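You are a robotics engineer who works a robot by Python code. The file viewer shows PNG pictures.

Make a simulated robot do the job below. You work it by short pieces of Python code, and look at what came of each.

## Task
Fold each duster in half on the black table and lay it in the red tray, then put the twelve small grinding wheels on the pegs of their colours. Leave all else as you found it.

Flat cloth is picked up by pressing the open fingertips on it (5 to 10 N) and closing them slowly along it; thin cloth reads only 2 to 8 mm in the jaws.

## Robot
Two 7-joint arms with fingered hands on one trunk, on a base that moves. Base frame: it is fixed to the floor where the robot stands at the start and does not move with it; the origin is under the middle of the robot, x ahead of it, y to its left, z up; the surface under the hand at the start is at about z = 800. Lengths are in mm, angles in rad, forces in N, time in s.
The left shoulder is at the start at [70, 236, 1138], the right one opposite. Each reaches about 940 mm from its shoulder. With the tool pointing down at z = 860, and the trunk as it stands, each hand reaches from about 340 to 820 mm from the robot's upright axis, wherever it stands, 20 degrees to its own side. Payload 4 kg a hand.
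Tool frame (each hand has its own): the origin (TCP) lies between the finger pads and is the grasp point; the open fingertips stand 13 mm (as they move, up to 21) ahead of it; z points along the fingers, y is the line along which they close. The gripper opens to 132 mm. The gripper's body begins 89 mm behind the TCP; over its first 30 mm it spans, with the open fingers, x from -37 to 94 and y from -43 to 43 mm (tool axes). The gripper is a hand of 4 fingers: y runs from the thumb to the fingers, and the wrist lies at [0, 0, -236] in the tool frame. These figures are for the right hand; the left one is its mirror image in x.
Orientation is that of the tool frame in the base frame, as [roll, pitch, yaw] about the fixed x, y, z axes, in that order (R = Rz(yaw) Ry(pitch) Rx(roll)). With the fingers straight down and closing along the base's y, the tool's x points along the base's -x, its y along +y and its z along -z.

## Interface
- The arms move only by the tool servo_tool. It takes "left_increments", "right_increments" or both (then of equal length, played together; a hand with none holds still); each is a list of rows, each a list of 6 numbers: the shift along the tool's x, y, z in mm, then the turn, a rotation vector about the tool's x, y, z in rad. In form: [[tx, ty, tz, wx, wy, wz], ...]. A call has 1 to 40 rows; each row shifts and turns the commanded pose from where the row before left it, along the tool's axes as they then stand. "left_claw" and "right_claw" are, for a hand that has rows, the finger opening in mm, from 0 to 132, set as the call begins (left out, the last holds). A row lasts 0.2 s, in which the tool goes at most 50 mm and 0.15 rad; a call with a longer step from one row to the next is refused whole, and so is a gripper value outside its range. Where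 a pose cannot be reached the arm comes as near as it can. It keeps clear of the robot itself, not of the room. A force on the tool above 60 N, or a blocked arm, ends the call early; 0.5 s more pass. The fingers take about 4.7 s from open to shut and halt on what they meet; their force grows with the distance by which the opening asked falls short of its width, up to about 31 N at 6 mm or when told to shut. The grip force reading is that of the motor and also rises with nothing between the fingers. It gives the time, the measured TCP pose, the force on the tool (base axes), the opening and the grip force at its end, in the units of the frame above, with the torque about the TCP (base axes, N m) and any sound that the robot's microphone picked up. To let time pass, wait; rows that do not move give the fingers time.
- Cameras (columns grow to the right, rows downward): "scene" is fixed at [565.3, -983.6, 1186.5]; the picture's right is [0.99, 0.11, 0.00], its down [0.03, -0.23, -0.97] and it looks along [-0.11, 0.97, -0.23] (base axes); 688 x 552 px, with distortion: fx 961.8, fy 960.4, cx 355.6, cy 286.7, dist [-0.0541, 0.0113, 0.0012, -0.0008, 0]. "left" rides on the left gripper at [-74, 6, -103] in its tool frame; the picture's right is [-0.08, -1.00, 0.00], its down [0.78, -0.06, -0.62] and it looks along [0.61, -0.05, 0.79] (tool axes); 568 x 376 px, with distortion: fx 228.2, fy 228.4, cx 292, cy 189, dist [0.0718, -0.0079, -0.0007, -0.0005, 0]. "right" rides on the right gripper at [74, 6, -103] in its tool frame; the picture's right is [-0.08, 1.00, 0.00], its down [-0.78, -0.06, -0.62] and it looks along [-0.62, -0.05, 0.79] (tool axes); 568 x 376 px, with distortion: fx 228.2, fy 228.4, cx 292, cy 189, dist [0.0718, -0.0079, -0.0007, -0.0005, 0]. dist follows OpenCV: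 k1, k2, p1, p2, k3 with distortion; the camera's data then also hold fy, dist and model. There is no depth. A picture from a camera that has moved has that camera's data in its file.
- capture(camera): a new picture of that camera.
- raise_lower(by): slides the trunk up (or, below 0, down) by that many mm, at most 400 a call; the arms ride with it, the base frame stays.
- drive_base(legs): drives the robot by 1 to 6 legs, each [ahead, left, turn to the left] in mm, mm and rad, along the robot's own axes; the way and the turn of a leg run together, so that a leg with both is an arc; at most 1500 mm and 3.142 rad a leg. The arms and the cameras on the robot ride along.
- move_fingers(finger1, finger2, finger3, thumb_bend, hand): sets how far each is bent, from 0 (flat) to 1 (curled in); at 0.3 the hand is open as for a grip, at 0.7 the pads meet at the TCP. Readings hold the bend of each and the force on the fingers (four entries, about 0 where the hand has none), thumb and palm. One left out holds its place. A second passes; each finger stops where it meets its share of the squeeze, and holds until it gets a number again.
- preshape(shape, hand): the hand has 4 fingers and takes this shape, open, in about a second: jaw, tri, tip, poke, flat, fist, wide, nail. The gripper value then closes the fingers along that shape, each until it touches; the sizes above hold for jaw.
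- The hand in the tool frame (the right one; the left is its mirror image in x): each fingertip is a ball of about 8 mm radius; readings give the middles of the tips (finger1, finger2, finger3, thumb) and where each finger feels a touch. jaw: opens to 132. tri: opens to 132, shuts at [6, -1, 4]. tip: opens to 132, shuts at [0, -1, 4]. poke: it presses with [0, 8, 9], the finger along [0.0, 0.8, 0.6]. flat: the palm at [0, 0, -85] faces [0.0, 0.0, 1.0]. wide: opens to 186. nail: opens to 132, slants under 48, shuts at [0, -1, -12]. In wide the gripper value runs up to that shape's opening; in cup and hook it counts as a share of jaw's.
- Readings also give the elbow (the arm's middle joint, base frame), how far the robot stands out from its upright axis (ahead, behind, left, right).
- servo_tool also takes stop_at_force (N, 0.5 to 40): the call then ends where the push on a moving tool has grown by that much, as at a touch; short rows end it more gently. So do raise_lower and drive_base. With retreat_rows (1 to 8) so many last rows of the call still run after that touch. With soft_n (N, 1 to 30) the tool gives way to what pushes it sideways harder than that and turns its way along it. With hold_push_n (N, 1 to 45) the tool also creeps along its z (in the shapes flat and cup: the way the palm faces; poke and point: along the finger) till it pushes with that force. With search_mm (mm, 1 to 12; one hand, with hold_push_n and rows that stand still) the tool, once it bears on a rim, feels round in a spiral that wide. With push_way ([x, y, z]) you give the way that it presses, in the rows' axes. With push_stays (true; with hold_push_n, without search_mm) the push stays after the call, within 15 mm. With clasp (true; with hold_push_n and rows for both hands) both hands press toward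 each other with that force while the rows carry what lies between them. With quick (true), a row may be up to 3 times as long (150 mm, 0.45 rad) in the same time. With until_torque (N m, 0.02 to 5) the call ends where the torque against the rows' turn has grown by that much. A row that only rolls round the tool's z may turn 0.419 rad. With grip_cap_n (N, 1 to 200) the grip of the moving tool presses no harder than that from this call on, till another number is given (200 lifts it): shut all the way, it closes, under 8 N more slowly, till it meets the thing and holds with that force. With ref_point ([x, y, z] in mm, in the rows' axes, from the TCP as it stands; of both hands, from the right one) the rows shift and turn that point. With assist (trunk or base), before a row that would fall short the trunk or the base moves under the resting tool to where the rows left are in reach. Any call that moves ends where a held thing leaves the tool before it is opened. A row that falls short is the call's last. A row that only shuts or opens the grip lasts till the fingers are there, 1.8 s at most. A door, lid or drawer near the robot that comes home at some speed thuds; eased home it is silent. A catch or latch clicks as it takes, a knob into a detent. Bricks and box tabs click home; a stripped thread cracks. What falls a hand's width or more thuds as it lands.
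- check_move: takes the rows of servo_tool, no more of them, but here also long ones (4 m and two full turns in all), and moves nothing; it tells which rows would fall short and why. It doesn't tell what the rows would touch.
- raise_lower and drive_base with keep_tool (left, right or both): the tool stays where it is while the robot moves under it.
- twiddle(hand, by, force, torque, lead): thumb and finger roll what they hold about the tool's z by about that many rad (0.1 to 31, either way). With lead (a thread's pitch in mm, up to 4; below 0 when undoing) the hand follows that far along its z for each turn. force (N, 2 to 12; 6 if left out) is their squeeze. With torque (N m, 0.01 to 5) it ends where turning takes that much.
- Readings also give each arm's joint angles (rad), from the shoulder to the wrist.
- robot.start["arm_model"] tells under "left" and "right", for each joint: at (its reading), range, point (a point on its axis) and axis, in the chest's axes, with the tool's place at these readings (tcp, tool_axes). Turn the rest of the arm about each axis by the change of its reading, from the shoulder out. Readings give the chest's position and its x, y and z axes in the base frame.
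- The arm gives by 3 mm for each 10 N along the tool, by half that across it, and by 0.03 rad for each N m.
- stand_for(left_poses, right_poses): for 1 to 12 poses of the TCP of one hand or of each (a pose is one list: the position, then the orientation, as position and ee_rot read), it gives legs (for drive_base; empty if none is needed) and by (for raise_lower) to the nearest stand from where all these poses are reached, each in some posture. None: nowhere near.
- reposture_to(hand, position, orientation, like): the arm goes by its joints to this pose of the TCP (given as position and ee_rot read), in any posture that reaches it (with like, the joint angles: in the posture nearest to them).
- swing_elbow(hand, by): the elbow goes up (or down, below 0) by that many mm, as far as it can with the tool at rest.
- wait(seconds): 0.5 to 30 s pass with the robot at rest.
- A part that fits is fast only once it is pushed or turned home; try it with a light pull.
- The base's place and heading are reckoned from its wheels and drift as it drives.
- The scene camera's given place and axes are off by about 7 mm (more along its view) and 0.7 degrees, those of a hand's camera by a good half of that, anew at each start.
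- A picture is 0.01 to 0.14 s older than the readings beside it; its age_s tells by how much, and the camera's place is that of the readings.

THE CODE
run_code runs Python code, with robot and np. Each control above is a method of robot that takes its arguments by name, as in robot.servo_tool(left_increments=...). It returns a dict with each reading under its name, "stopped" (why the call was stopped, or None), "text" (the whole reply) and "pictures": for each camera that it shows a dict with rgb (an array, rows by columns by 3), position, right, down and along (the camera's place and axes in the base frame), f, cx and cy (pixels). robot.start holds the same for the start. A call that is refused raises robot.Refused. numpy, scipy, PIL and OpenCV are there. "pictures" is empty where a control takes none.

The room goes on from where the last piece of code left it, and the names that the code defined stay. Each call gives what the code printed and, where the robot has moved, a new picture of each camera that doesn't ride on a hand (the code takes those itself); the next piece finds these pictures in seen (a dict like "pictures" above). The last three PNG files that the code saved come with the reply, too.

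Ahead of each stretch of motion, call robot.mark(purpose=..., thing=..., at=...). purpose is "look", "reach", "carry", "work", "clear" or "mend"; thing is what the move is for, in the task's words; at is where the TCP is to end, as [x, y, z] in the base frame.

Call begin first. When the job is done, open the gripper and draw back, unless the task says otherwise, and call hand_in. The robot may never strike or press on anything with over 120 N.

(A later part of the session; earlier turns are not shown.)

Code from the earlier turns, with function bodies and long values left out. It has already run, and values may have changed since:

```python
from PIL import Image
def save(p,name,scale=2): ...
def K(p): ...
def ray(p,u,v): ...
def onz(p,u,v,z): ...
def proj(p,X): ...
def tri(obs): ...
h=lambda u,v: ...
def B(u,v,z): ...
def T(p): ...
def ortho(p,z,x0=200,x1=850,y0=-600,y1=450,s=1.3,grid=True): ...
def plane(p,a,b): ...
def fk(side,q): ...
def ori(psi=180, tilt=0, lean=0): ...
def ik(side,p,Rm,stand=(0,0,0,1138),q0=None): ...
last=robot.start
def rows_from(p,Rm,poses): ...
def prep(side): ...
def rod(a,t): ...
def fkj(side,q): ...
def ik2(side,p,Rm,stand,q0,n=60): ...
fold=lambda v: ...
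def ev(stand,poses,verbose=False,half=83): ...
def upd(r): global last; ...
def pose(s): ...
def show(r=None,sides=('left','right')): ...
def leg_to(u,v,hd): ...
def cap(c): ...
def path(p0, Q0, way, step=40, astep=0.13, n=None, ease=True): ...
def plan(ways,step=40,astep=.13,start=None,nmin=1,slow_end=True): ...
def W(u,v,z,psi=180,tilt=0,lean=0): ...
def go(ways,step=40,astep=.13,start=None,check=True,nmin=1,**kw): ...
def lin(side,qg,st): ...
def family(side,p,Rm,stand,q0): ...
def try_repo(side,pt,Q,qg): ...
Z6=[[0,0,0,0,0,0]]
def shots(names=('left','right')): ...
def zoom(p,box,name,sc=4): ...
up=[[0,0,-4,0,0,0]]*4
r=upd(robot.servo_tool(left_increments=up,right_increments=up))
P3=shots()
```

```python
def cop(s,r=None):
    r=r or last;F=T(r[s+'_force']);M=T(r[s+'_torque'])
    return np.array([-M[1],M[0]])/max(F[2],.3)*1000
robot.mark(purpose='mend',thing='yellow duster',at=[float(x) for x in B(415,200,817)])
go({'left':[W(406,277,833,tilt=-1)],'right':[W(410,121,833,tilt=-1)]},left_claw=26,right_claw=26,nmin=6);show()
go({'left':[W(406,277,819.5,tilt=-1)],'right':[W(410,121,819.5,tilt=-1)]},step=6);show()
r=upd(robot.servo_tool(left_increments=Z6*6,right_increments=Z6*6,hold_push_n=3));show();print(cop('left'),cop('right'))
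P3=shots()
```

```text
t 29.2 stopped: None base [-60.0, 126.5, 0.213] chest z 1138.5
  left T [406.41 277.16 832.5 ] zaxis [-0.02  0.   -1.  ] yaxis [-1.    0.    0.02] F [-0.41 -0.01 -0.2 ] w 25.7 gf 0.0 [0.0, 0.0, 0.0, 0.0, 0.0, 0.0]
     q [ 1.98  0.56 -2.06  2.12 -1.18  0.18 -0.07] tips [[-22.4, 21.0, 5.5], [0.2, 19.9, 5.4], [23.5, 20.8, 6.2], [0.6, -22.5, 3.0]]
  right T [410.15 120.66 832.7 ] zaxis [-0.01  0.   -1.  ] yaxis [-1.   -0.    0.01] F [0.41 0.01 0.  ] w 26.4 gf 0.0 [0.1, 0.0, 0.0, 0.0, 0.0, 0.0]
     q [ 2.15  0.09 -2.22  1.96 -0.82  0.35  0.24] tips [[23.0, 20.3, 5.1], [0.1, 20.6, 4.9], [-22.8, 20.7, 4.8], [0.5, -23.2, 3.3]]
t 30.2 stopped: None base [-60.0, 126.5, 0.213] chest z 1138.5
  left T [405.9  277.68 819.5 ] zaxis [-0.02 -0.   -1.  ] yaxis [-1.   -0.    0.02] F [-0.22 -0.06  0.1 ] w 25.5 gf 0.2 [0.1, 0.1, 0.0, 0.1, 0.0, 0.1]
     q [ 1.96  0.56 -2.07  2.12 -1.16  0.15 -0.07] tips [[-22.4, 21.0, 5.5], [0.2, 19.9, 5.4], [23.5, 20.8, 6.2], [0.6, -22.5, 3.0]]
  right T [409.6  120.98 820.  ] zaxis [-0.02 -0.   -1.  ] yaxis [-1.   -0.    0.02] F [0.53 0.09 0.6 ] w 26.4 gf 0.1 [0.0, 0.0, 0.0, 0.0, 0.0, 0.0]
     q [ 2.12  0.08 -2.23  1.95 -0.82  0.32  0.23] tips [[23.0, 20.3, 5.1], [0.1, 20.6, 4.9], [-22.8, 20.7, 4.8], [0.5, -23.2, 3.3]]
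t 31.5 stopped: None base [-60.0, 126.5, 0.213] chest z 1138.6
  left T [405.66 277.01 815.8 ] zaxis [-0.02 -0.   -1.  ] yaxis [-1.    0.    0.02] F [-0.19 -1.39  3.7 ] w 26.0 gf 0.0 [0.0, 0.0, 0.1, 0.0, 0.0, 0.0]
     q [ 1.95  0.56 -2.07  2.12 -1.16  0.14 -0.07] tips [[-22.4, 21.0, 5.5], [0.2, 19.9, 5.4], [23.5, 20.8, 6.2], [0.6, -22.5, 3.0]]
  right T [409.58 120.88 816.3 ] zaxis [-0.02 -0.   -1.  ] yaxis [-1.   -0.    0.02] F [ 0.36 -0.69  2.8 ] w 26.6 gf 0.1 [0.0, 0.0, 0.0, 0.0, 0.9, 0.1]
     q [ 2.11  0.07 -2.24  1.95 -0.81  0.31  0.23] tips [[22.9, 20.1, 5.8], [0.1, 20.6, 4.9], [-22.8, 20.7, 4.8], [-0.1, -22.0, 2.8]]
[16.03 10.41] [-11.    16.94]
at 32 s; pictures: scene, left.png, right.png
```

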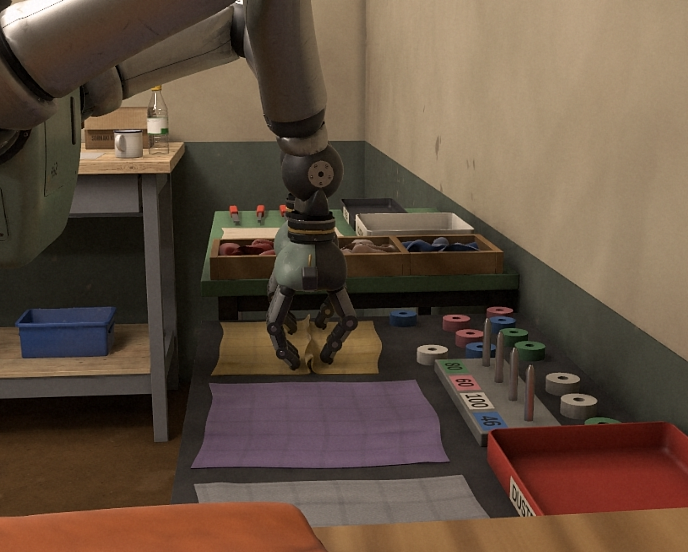

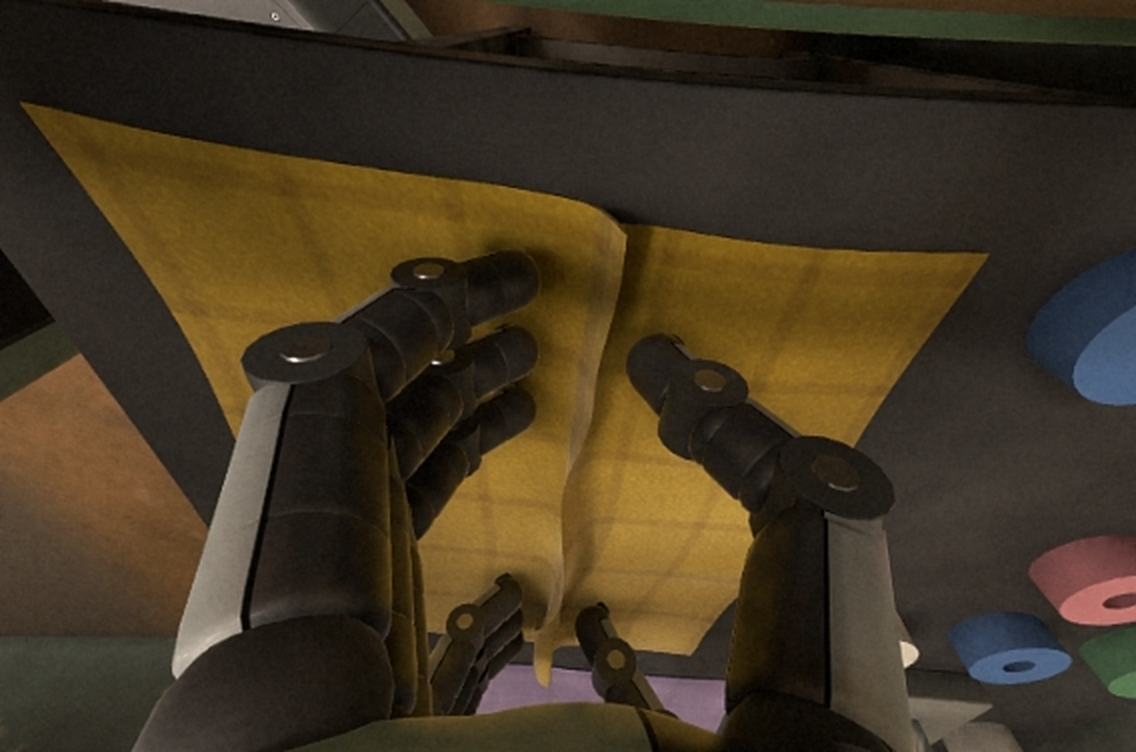

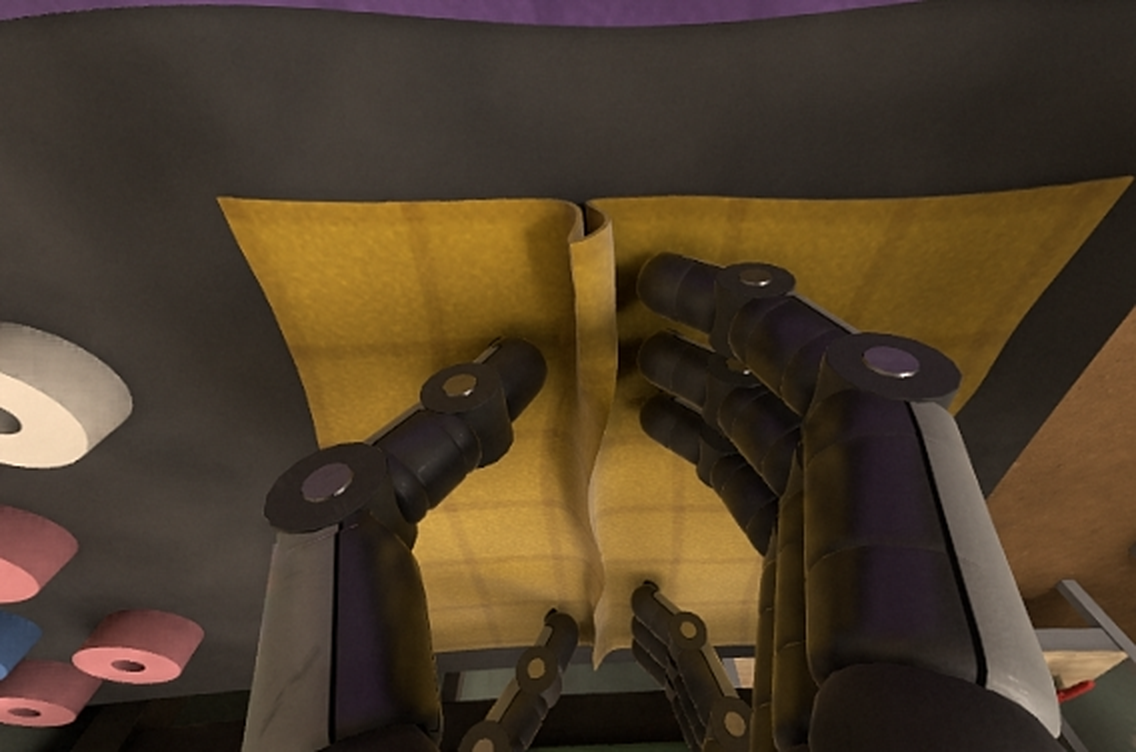

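```python
sh=[[0,-2,0,0,0,0]]*7+Z6
r=upd(robot.servo_tool(left_increments=sh,right_increments=sh,hold_push_n=3,left_claw=60,right_claw=68));show();print(cop('left'),cop('right'))
P3=shots()
Image.fromarray(np.hstack([ortho(P3['left'],803,250,560,180,350,3),ortho(P3['right'],803,250,560,60,230,3)])).save('o.png')
```

```text
t 33.6 stopped: None base [-60.0, 126.5, 0.213] chest z 1138.6
  left T [419.64 276.39 815.2 ] zaxis [-0.01 -0.   -1.  ] yaxis [-1.   -0.    0.01] F [-0.67 -0.27  4.7 ] w 56.1 gf 0.1 [0.1, 0.0, 0.0, 0.0, 0.0, 0.0]
     q [ 1.94  0.55 -2.07  2.07 -1.16  0.15 -0.11] tips [[-23.1, 36.8, 4.8], [-0.1, 37.1, 4.5], [22.9, 37.0, 4.8], [0.1, -36.4, 3.8]]
  right T [423.18 120.86 815.6 ] zaxis [-0.02 -0.   -1.  ] yaxis [-1.   -0.    0.02] F [ 0.11 -0.94  4.4 ] w 44.4 gf 1.5 [0.0, 0.0, 0.1, 0.1, 3.0, 0.0]
     q [ 2.11  0.07 -2.25  1.9  -0.82  0.33  0.2 ] tips [[23.4, 28.5, 4.8], [0.0, 27.9, 5.3], [-23.0, 27.1, 4.2], [0.2, -31.9, 2.8]]
[-1.95 11.29] [12.34 25.26]
at 34 s; pictures: scene, left.png, right.png, o.png
```

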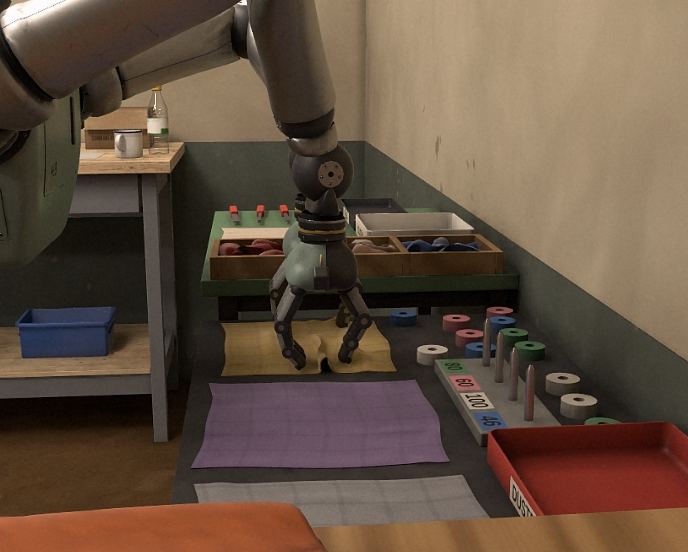

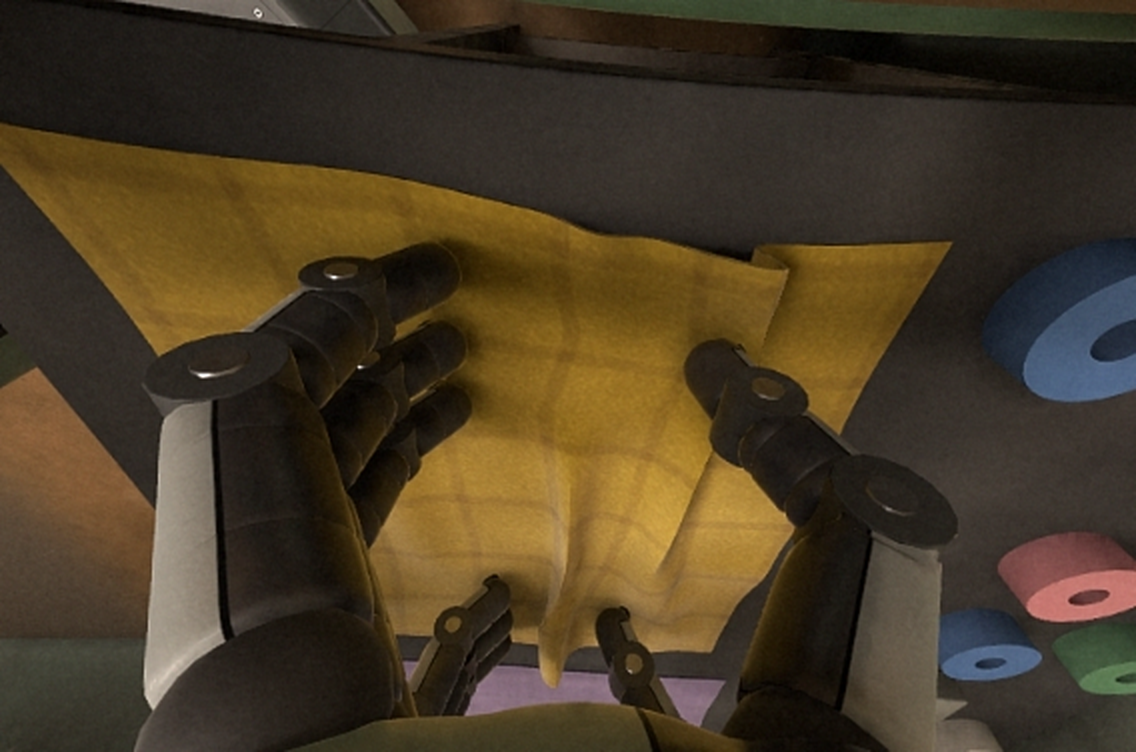

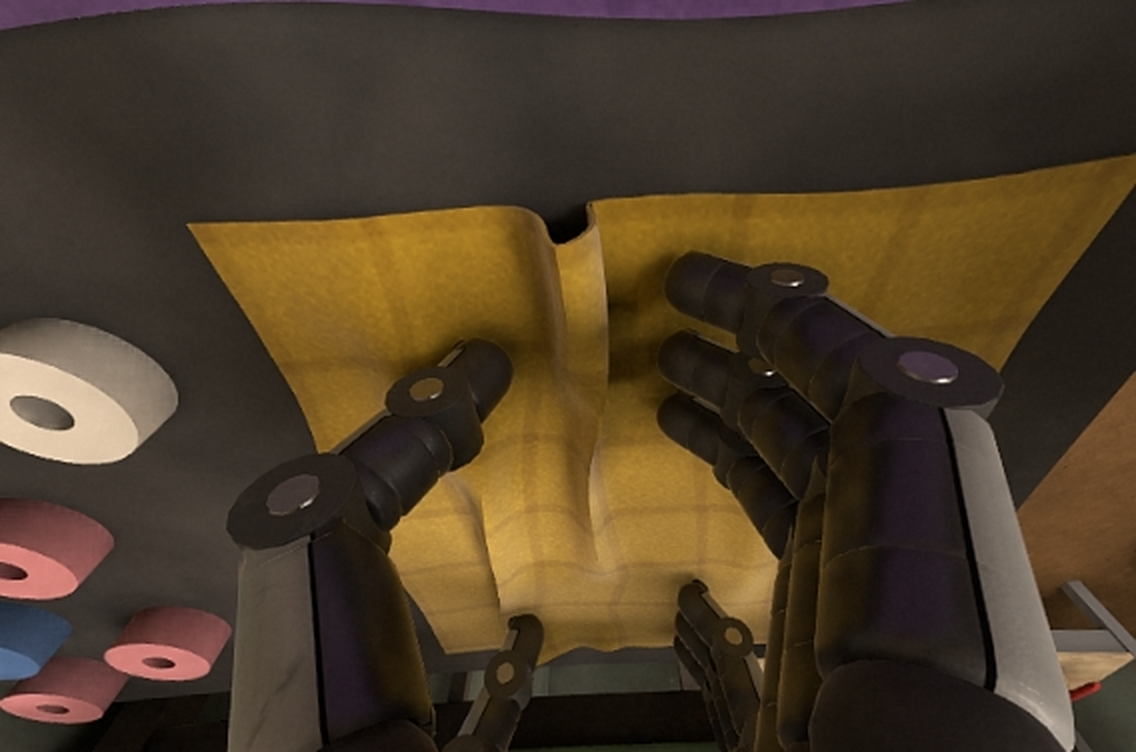

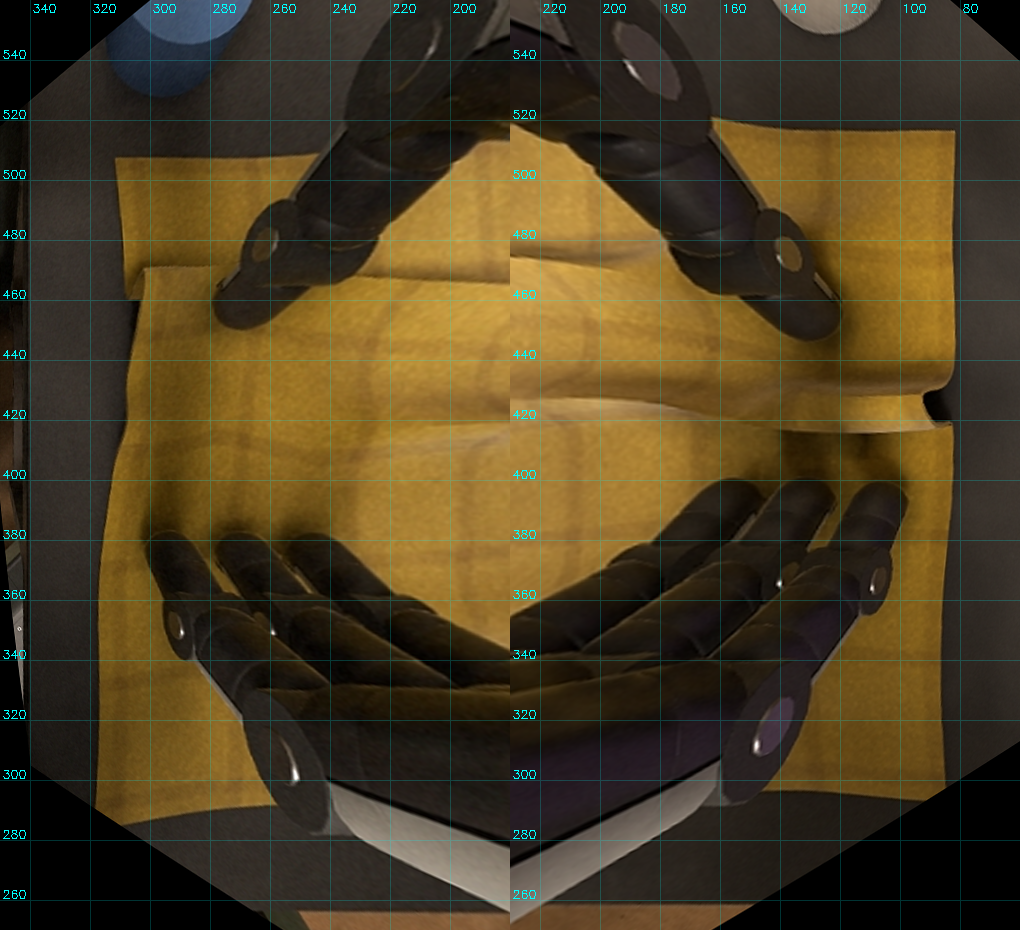

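```python
rows=[[0,-2,-.35,0,0,0]]*2+[[0,-2,0,0,0,0]]*3+Z6*2
r=upd(robot.servo_tool(right_increments=rows,right_claw=70));show(sides=('right',));print(cop('right'))
P3=shots()
Image.fromarray(np.hstack([ortho(P3['left'],803,250,560,180,350,3),ortho(P3['right'],803,250,560,60,230,3)])).save('o.png')
```

```text
t 35.9 stopped: None base [-60.0, 126.5, 0.213] chest z 1138.4
  right T [433.39 120.83 816.  ] zaxis [-0.01 -0.   -1.  ] yaxis [-1.   -0.    0.01] F [-0.87 -0.73  2.1 ] w 71.5 gf 0.0 [0.0, 0.1, 0.0, 0.0, 0.1, 0.0]
     q [ 2.1   0.07 -2.25  1.87 -0.82  0.35  0.17] tips [[22.4, 43.6, 4.7], [0.3, 42.8, 4.9], [-23.5, 43.9, 4.7], [-0.2, -46.4, 3.4]]
[ 9.61 22.3 ]
at 36 s; pictures: scene, left.png, right.png, o.png
```

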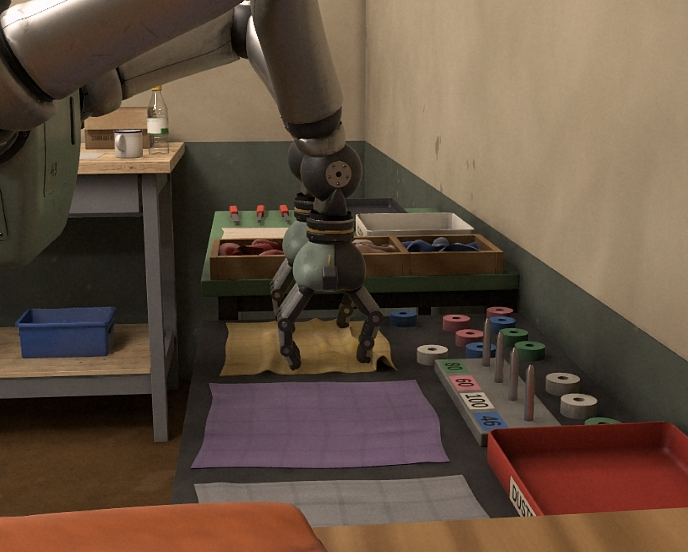

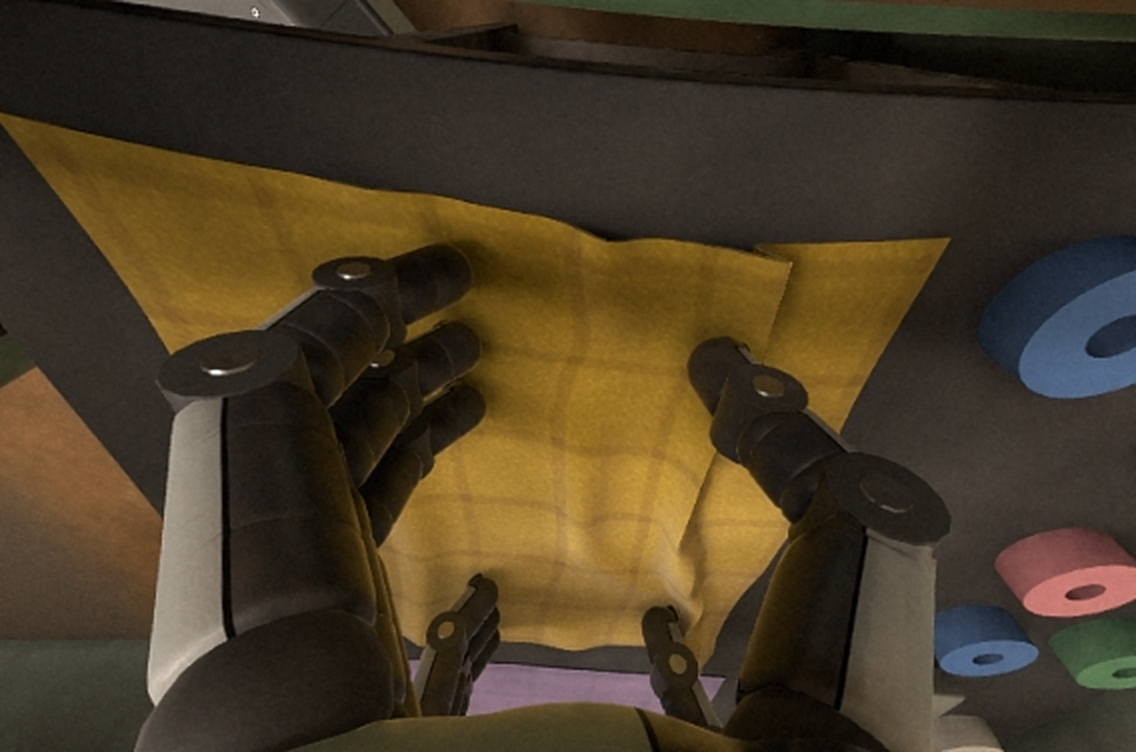

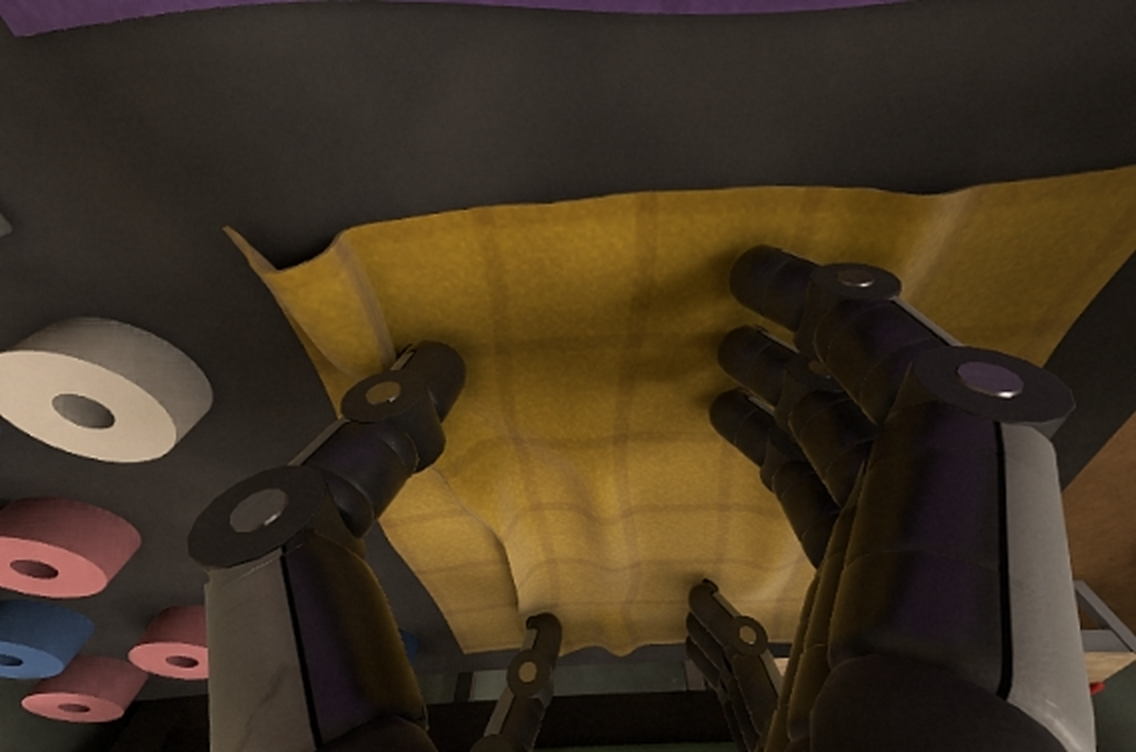

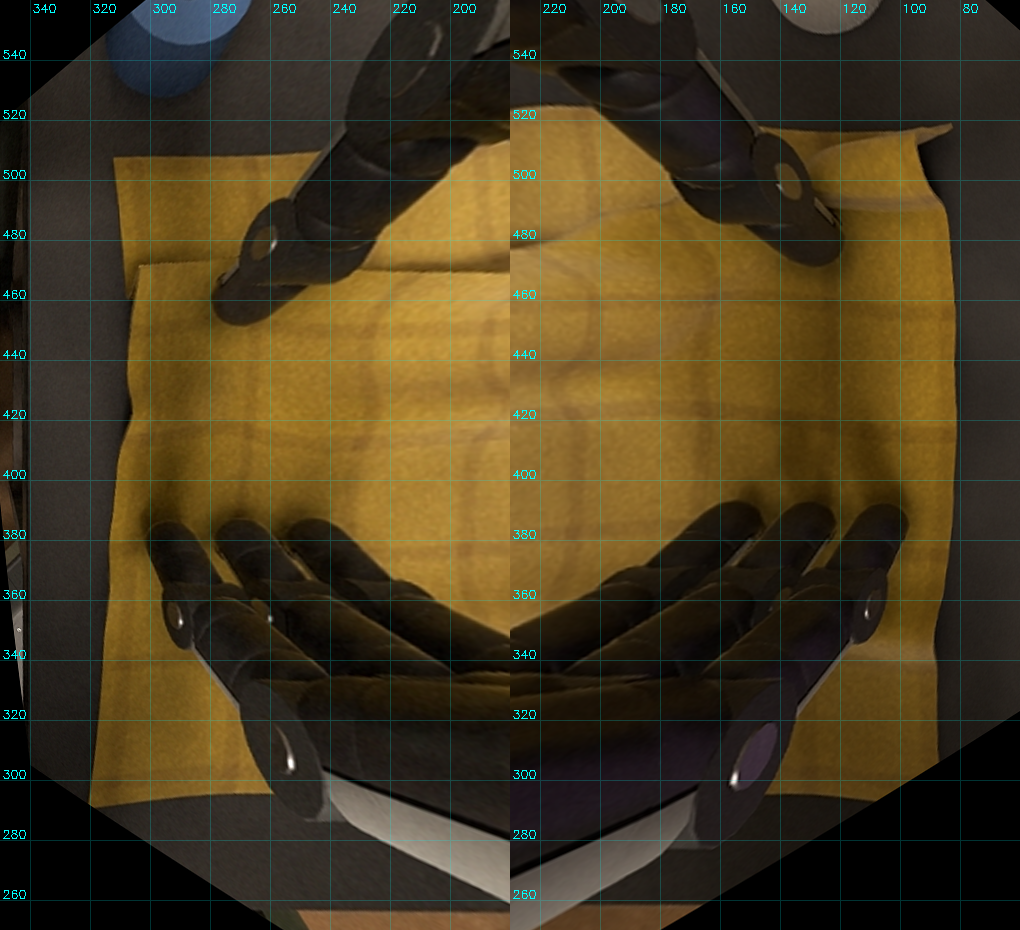

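```python
up=[[0,0,-5,0,0,0]]
r=upd(robot.servo_tool(left_increments=up,right_increments=up))
go({'left':[W(413,276,821,tilt=-1)],'right':[W(415,122,821,tilt=-1)]},left_claw=44,right_claw=44,nmin=6)
robot.mark(purpose='work',thing='yellow duster',at=[float(x) for x in B(414,200,816)])
r=upd(robot.servo_tool(left_increments=[[0,0,2,0,0,0]]*2+Z6*4,right_increments=[[0,0,2,0,0,0]]*2+Z6*4,hold_push_n=3));show();print(cop('left'),cop('right'))
r=upd(robot.servo_tool(left_increments=Z6*2,right_increments=Z6*2,hold_push_n=3,left_claw=14,right_claw=14));show();print(cop('left'),cop('right'))
P3=shots()
Image.fromarray(np.hstack([ortho(P3['left'],803,250,560,180,350,3),ortho(P3['right'],803,250,560,60,230,3)])).save('o.png')
```

```text
t 40.0 stopped: None base [-60.0, 126.5, 0.213] chest z 1138.5
  left T [412.72 275.61 816.2 ] zaxis [-0.01 -0.   -1.  ] yaxis [-1.   -0.    0.01] F [ 0.11 -0.94  3.7 ] w 43.1 gf 0.0 [0.0, 0.1, 0.0, 0.0, 0.0, 0.1]
     q [ 1.94  0.56 -2.06  2.09 -1.16  0.14 -0.09] tips [[-22.7, 30.6, 5.1], [0.2, 29.6, 5.2], [23.1, 30.0, 5.0], [0.2, -31.9, 4.1]]
  right T [414.89 121.8  816.9 ] zaxis [-0.02  0.   -1.  ] yaxis [-1.    0.01  0.02] F [-0.26 -0.25  3.6 ] w 43.3 gf 0.1 [0.0, 0.0, 0.0, 0.1, 0.0, 0.0]
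     q [ 2.1   0.08 -2.23  1.93 -0.83  0.32  0.22] tips [[22.6, 30.5, 5.5], [0.4, 28.6, 4.5], [-22.7, 30.5, 4.6], [-0.4, -30.7, 3.9]]
[28.68  4.96] [25.03 -2.48]
t 42.3 stopped: None base [-60.0, 126.5, 0.213] chest z 1138.6
  left T [412.65 275.73 814.7 ] zaxis [-0.02 -0.   -1.  ] yaxis [-1.   -0.    0.02] F [-0.4  -0.94  2.4 ] w 5.7 gf 0.3 [0.0, 0.0, 0.0, 0.0, 0.1, 0.0]
     q [ 1.94  0.55 -2.06  2.08 -1.17  0.15 -0.09] tips [[-22.9, 8.2, 3.5], [0.0, 10.2, 4.7], [22.8, 7.6, 3.2], [0.8, -8.8, 2.5]]
  right T [414.74 122.04 815.5 ] zaxis [-0.02  0.   -1.  ] yaxis [-1.    0.    0.02] F [-0.89  0.6   5.  ] w 6.4 gf 3.9 [0.0, 0.1, 0.0, 0.1, 0.1, 0.0]
     q [ 2.1   0.08 -2.23  1.92 -0.83  0.33  0.22] tips [[22.4, 6.3, 4.3], [-0.2, 9.9, 5.0], [-23.1, 5.9, 4.0], [-0.3, -6.3, 0.2]]
[ 5.2  24.45] [-11.86  -7.7 ]
at 43 s; pictures: scene, left.png, right.png, o.png
```

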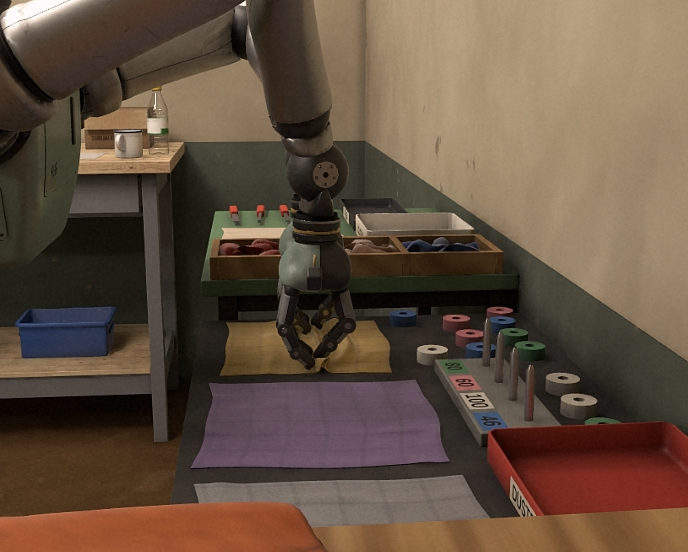

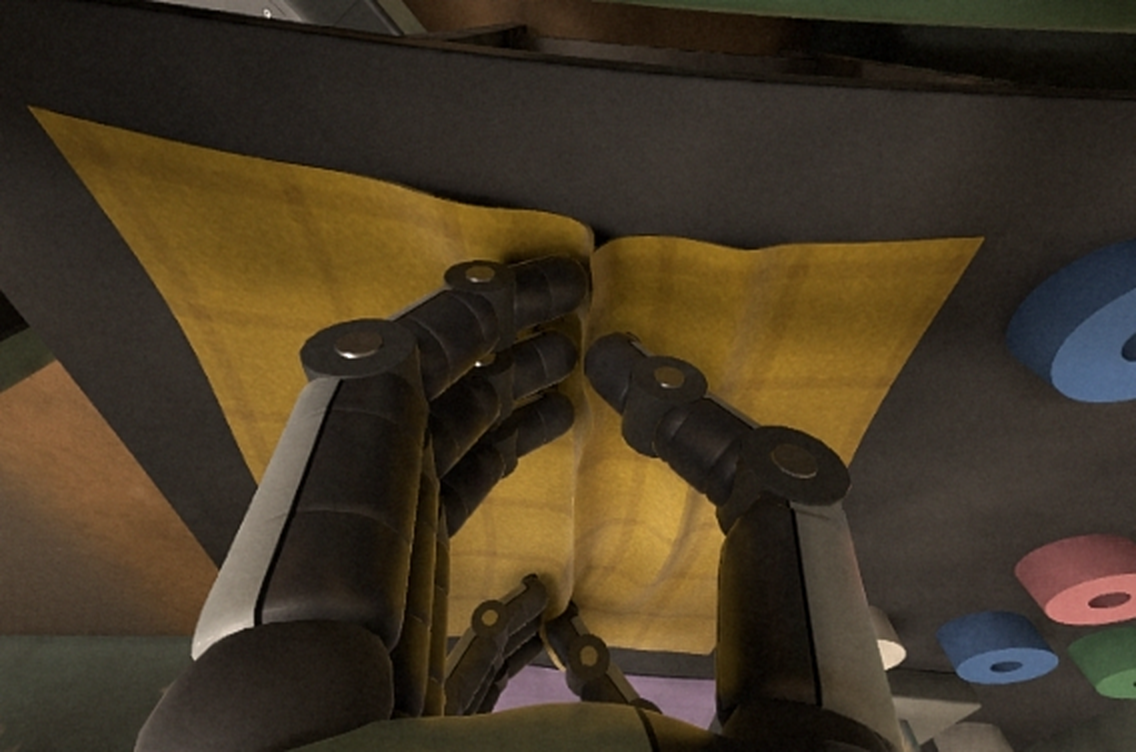

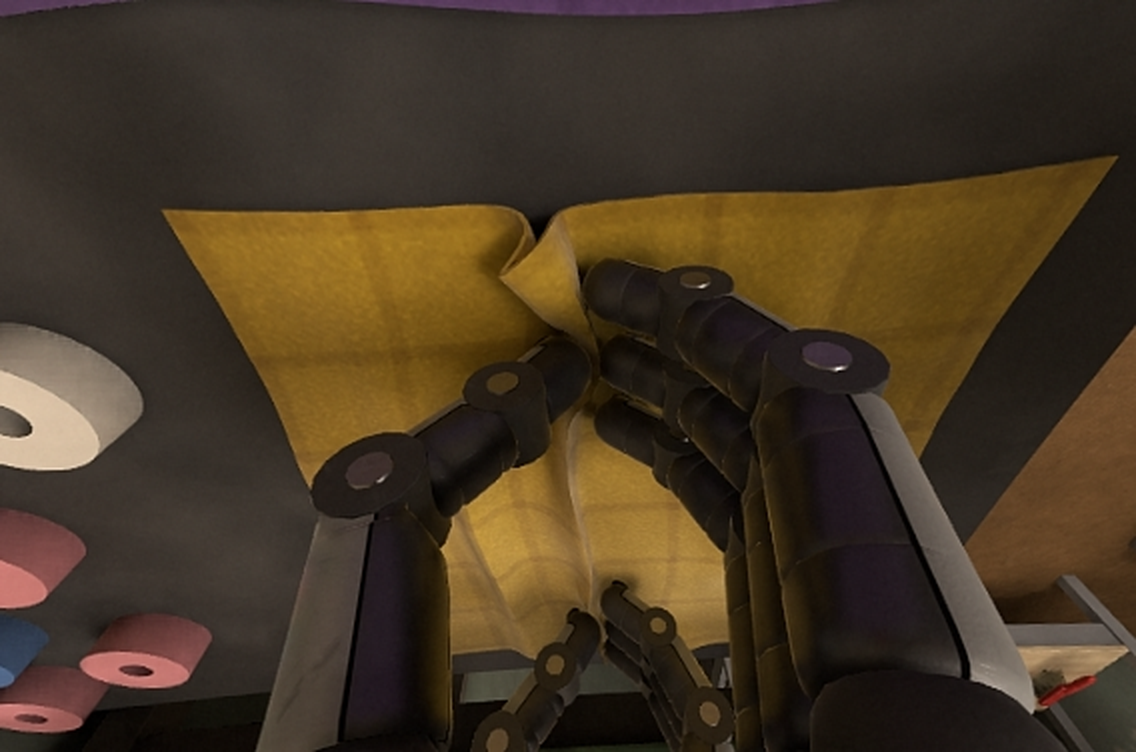

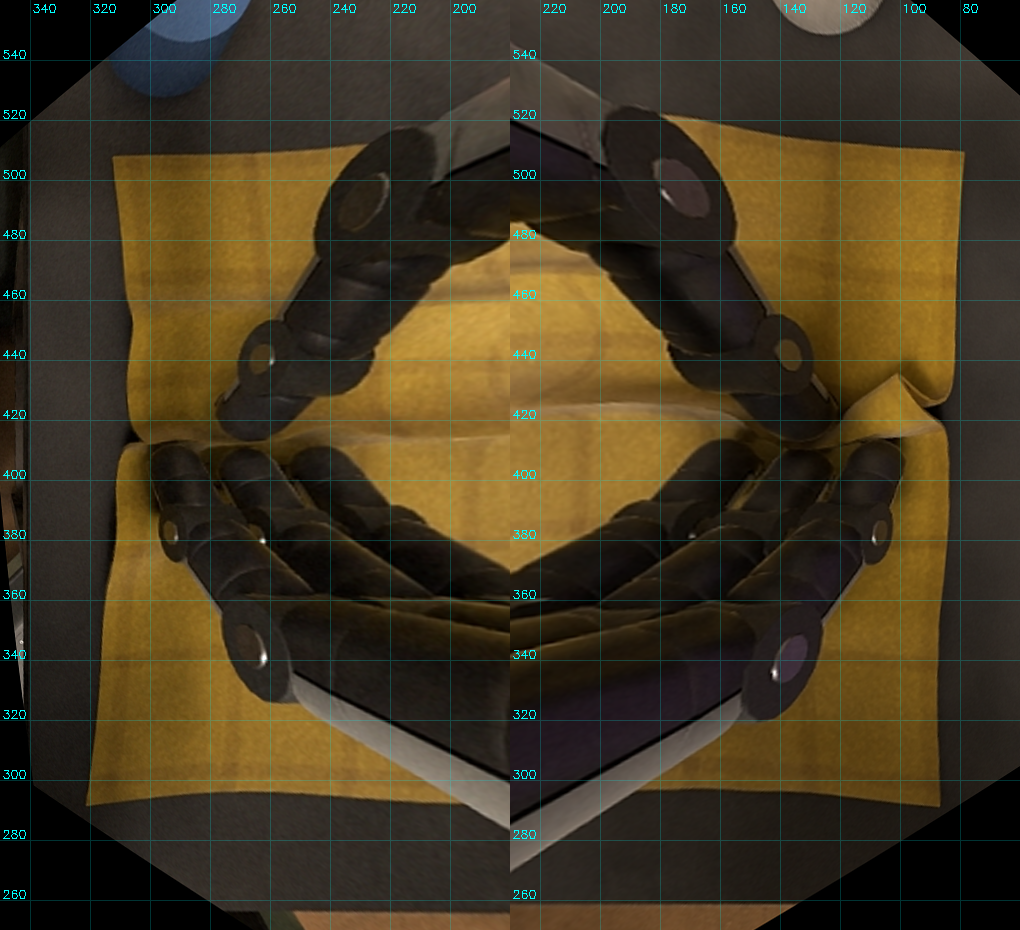

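```python
rows=Z6*1+[[0,0,-.5,0,0,0]]*3+Z6*2
r=upd(robot.servo_tool(left_increments=rows,right_increments=rows,left_claw=1,right_claw=1,grip_cap_n=7));show()
up=[[0,0,-4,0,0,0]]*6
r=upd(robot.servo_tool(left_increments=up,right_increments=up));show()
P3=shots()
zoom(cap('scene'),(170,260,470,420),'z.png')
```

```text
t 45.1 stopped: None base [-60.0, 126.5, 0.213] chest z 1138.4
  left T [412.67 275.83 815.2 ] zaxis [-0.02 -0.   -1.  ] yaxis [-1.   -0.    0.02] F [-0.19 -1.39  2.5 ] w 3.5 gf 7.1 [0.1, 0.0, 0.0, 0.1, 0.0, 0.1]
     q [ 1.94  0.55 -2.06  2.09 -1.17  0.15 -0.09] tips [[-22.8, 5.9, 4.4], [0.1, 8.7, 5.4], [22.5, 6.0, 3.8], [0.2, -8.1, 2.1]]
  right T [415.44 121.99 816.3 ] zaxis [-0.02  0.   -1.  ] yaxis [-1.    0.    0.02] F [-1.03  0.93  1.8 ] w 0.0 gf 6.4 [0.0, 0.1, 0.1, 0.0, 0.0, 0.1]
     q [ 2.1   0.08 -2.23  1.92 -0.83  0.33  0.21] tips [[22.3, -2.6, 3.8], [0.0, 12.7, 4.9], [-22.8, -0.6, 3.5], [-0.4, -5.7, 2.9]]
t 46.8 stopped: None base [-60.0, 126.5, 0.213] chest z 1138.5
  left T [412.92 276.08 839.4 ] zaxis [-0.02 -0.   -1.  ] yaxis [-1.   -0.    0.02] F [ 0.17 -0.14 -0.1 ] w 2.4 gf 7.0 [0.0, 0.0, 0.1, 0.0, 0.0, 0.0]
     q [ 1.98  0.56 -2.03  2.1  -1.2   0.2  -0.09] tips [[-22.8, 5.9, 4.4], [0.1, 10.1, 5.3], [23.0, 4.8, 4.1], [0.2, -8.1, 2.1]]
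  right T [415.8  122.22 839.4 ] zaxis [-0.02  0.   -1.  ] yaxis [-1.    0.    0.02] F [ 0.2  -0.04  0.1 ] w 0.0 gf 6.8 [0.0, 0.0, 0.1, 0.0, 0.0, 0.1]
     q [ 2.15  0.1  -2.2   1.93 -0.85  0.37  0.22] tips [[22.9, -3.0, 4.1], [0.0, 12.7, 4.9], [-23.3, -0.9, 4.0], [-0.4, -5.7, 2.9]]
at 47 s; pictures: scene, left.png, right.png, z.png
```

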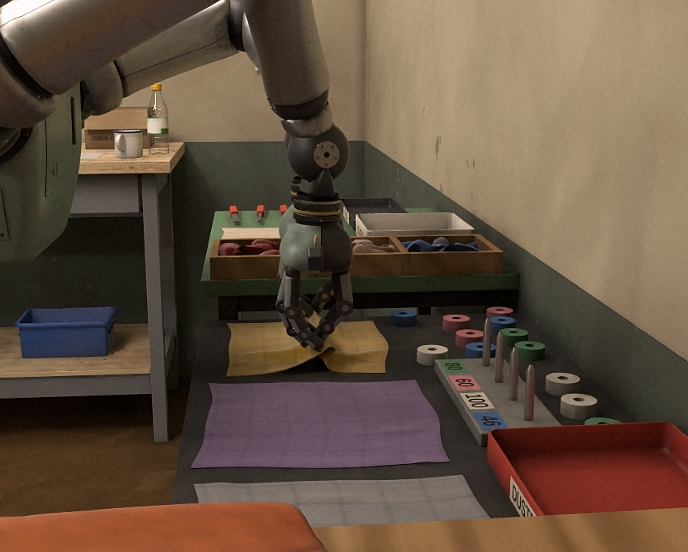

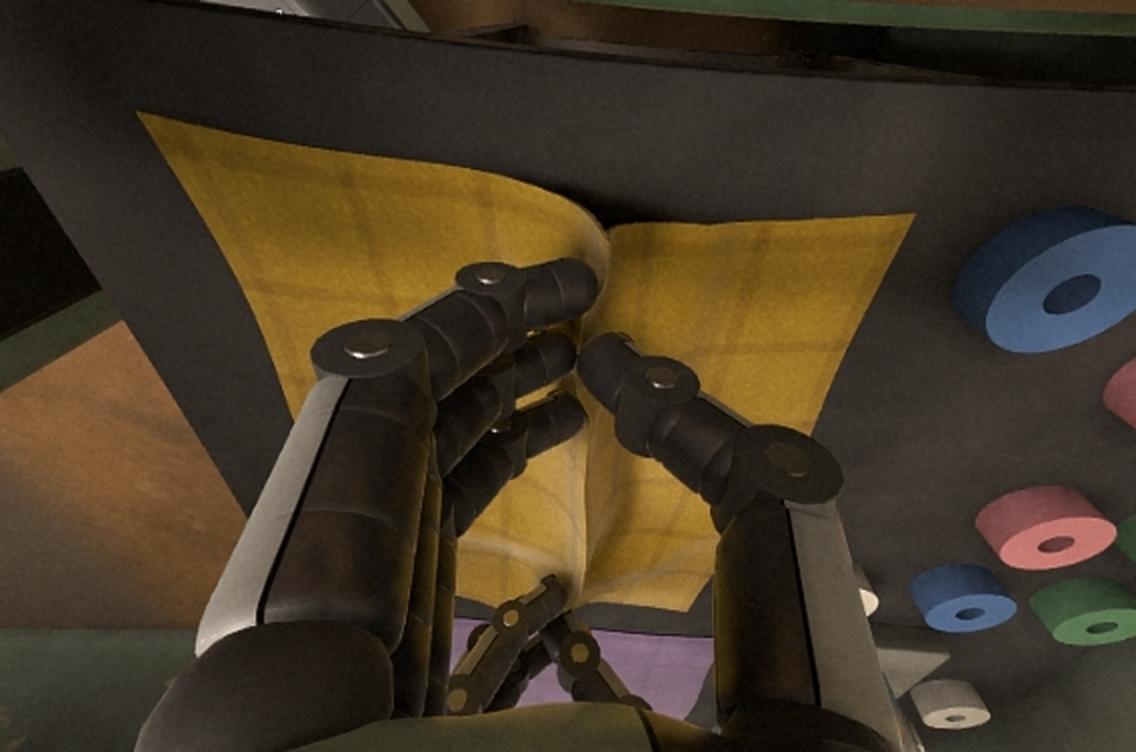

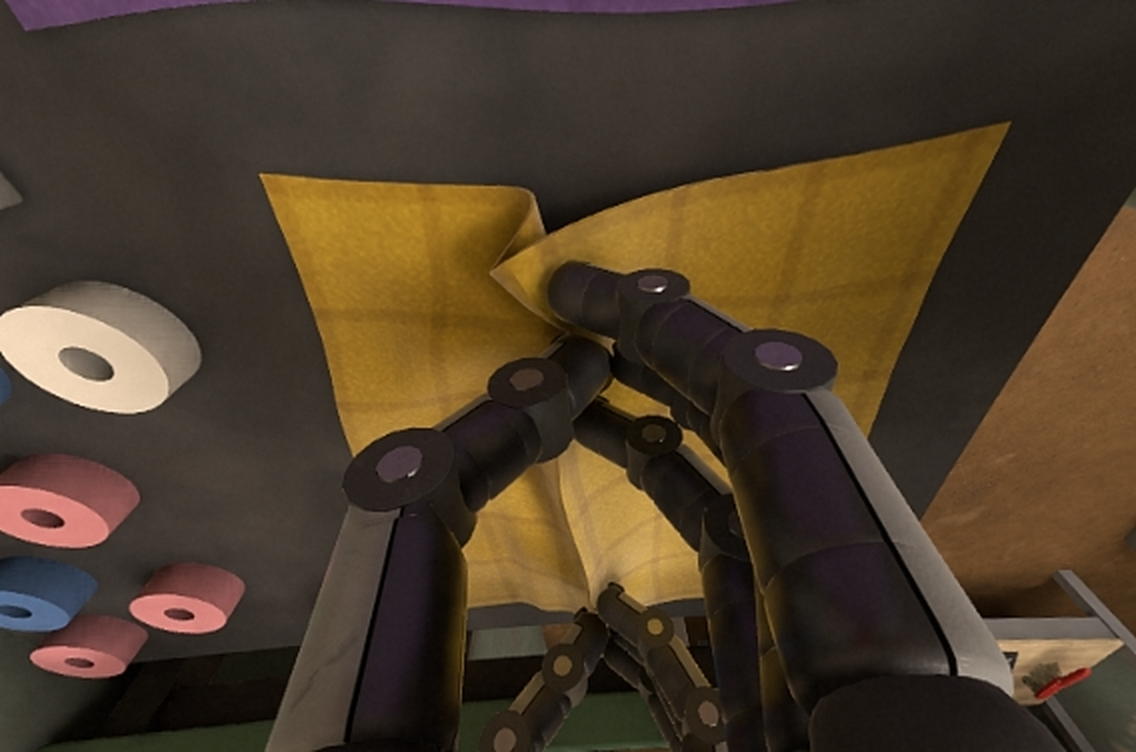

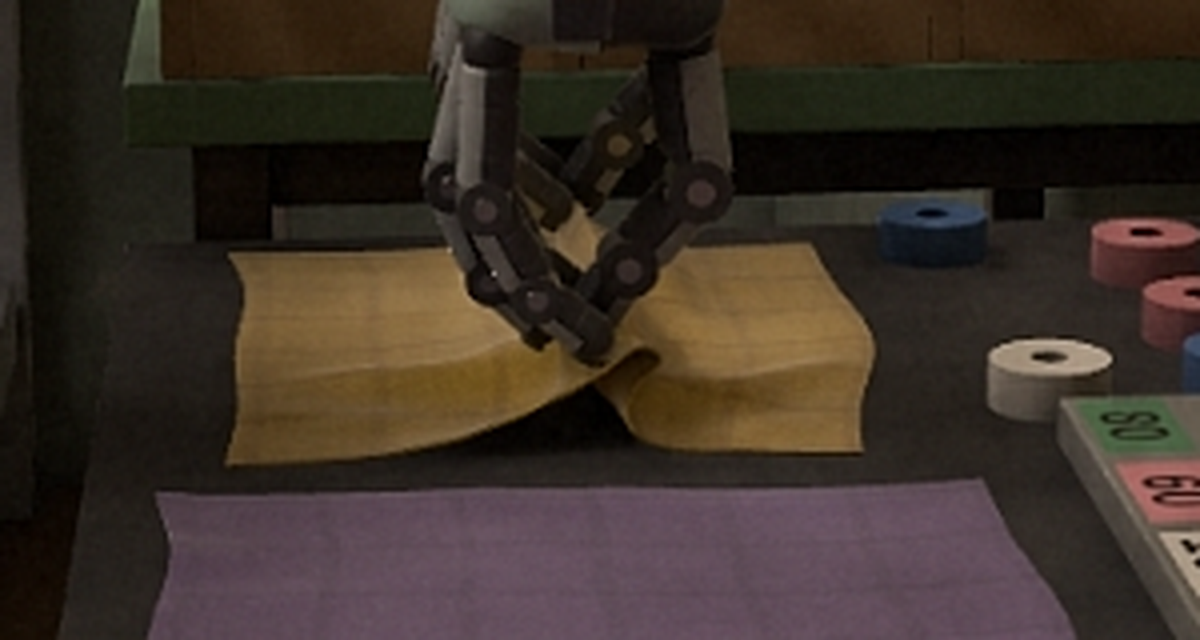

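```python
robot.mark(purpose='work',thing='yellow duster',at=[float(x) for x in B(470,200,945)])
go({'left':[W(425,277,895),W(468,277,945)],'right':[W(428,121,895),W(471,121,945)]},step=12);show()
P3=shots()
zoom(cap('scene'),(200,200,500,420),'z.png')
```

```text
t 49.3 stopped: None base [-60.0, 126.5, 0.213] chest z 1138.5
  left T [468.62 276.92 944.7 ] zaxis [-0.    0.01 -1.  ] yaxis [-1.   -0.01  0.  ] F [-0.18 -0.37 -0.1 ] w 2.4 gf 7.0 [0.0, 0.0, 0.1, 0.0, 0.0, 0.0]
     q [ 2.2   0.5  -2.04  1.9  -1.27  0.47 -0.23] tips [[-22.8, 5.9, 4.4], [0.1, 10.1, 5.3], [23.0, 4.8, 4.1], [0.2, -8.1, 2.1]]
  right T [470.64 120.99 945.1 ] zaxis [ 0. -0. -1.] yaxis [-1.  0. -0.] F [ 0.29 -0.06  0.1 ] w 0.0 gf 6.7 [0.0, 0.0, 0.1, 0.0, 0.0, 0.1]
     q [ 2.32  0.1  -2.18  1.76 -0.93  0.64  0.07] tips [[22.9, -3.0, 4.1], [0.0, 12.7, 4.9], [-23.3, -0.9, 4.0], [-0.4, -5.7, 2.9]]
at 51 s; pictures: scene, left.png, right.png, z.png
```

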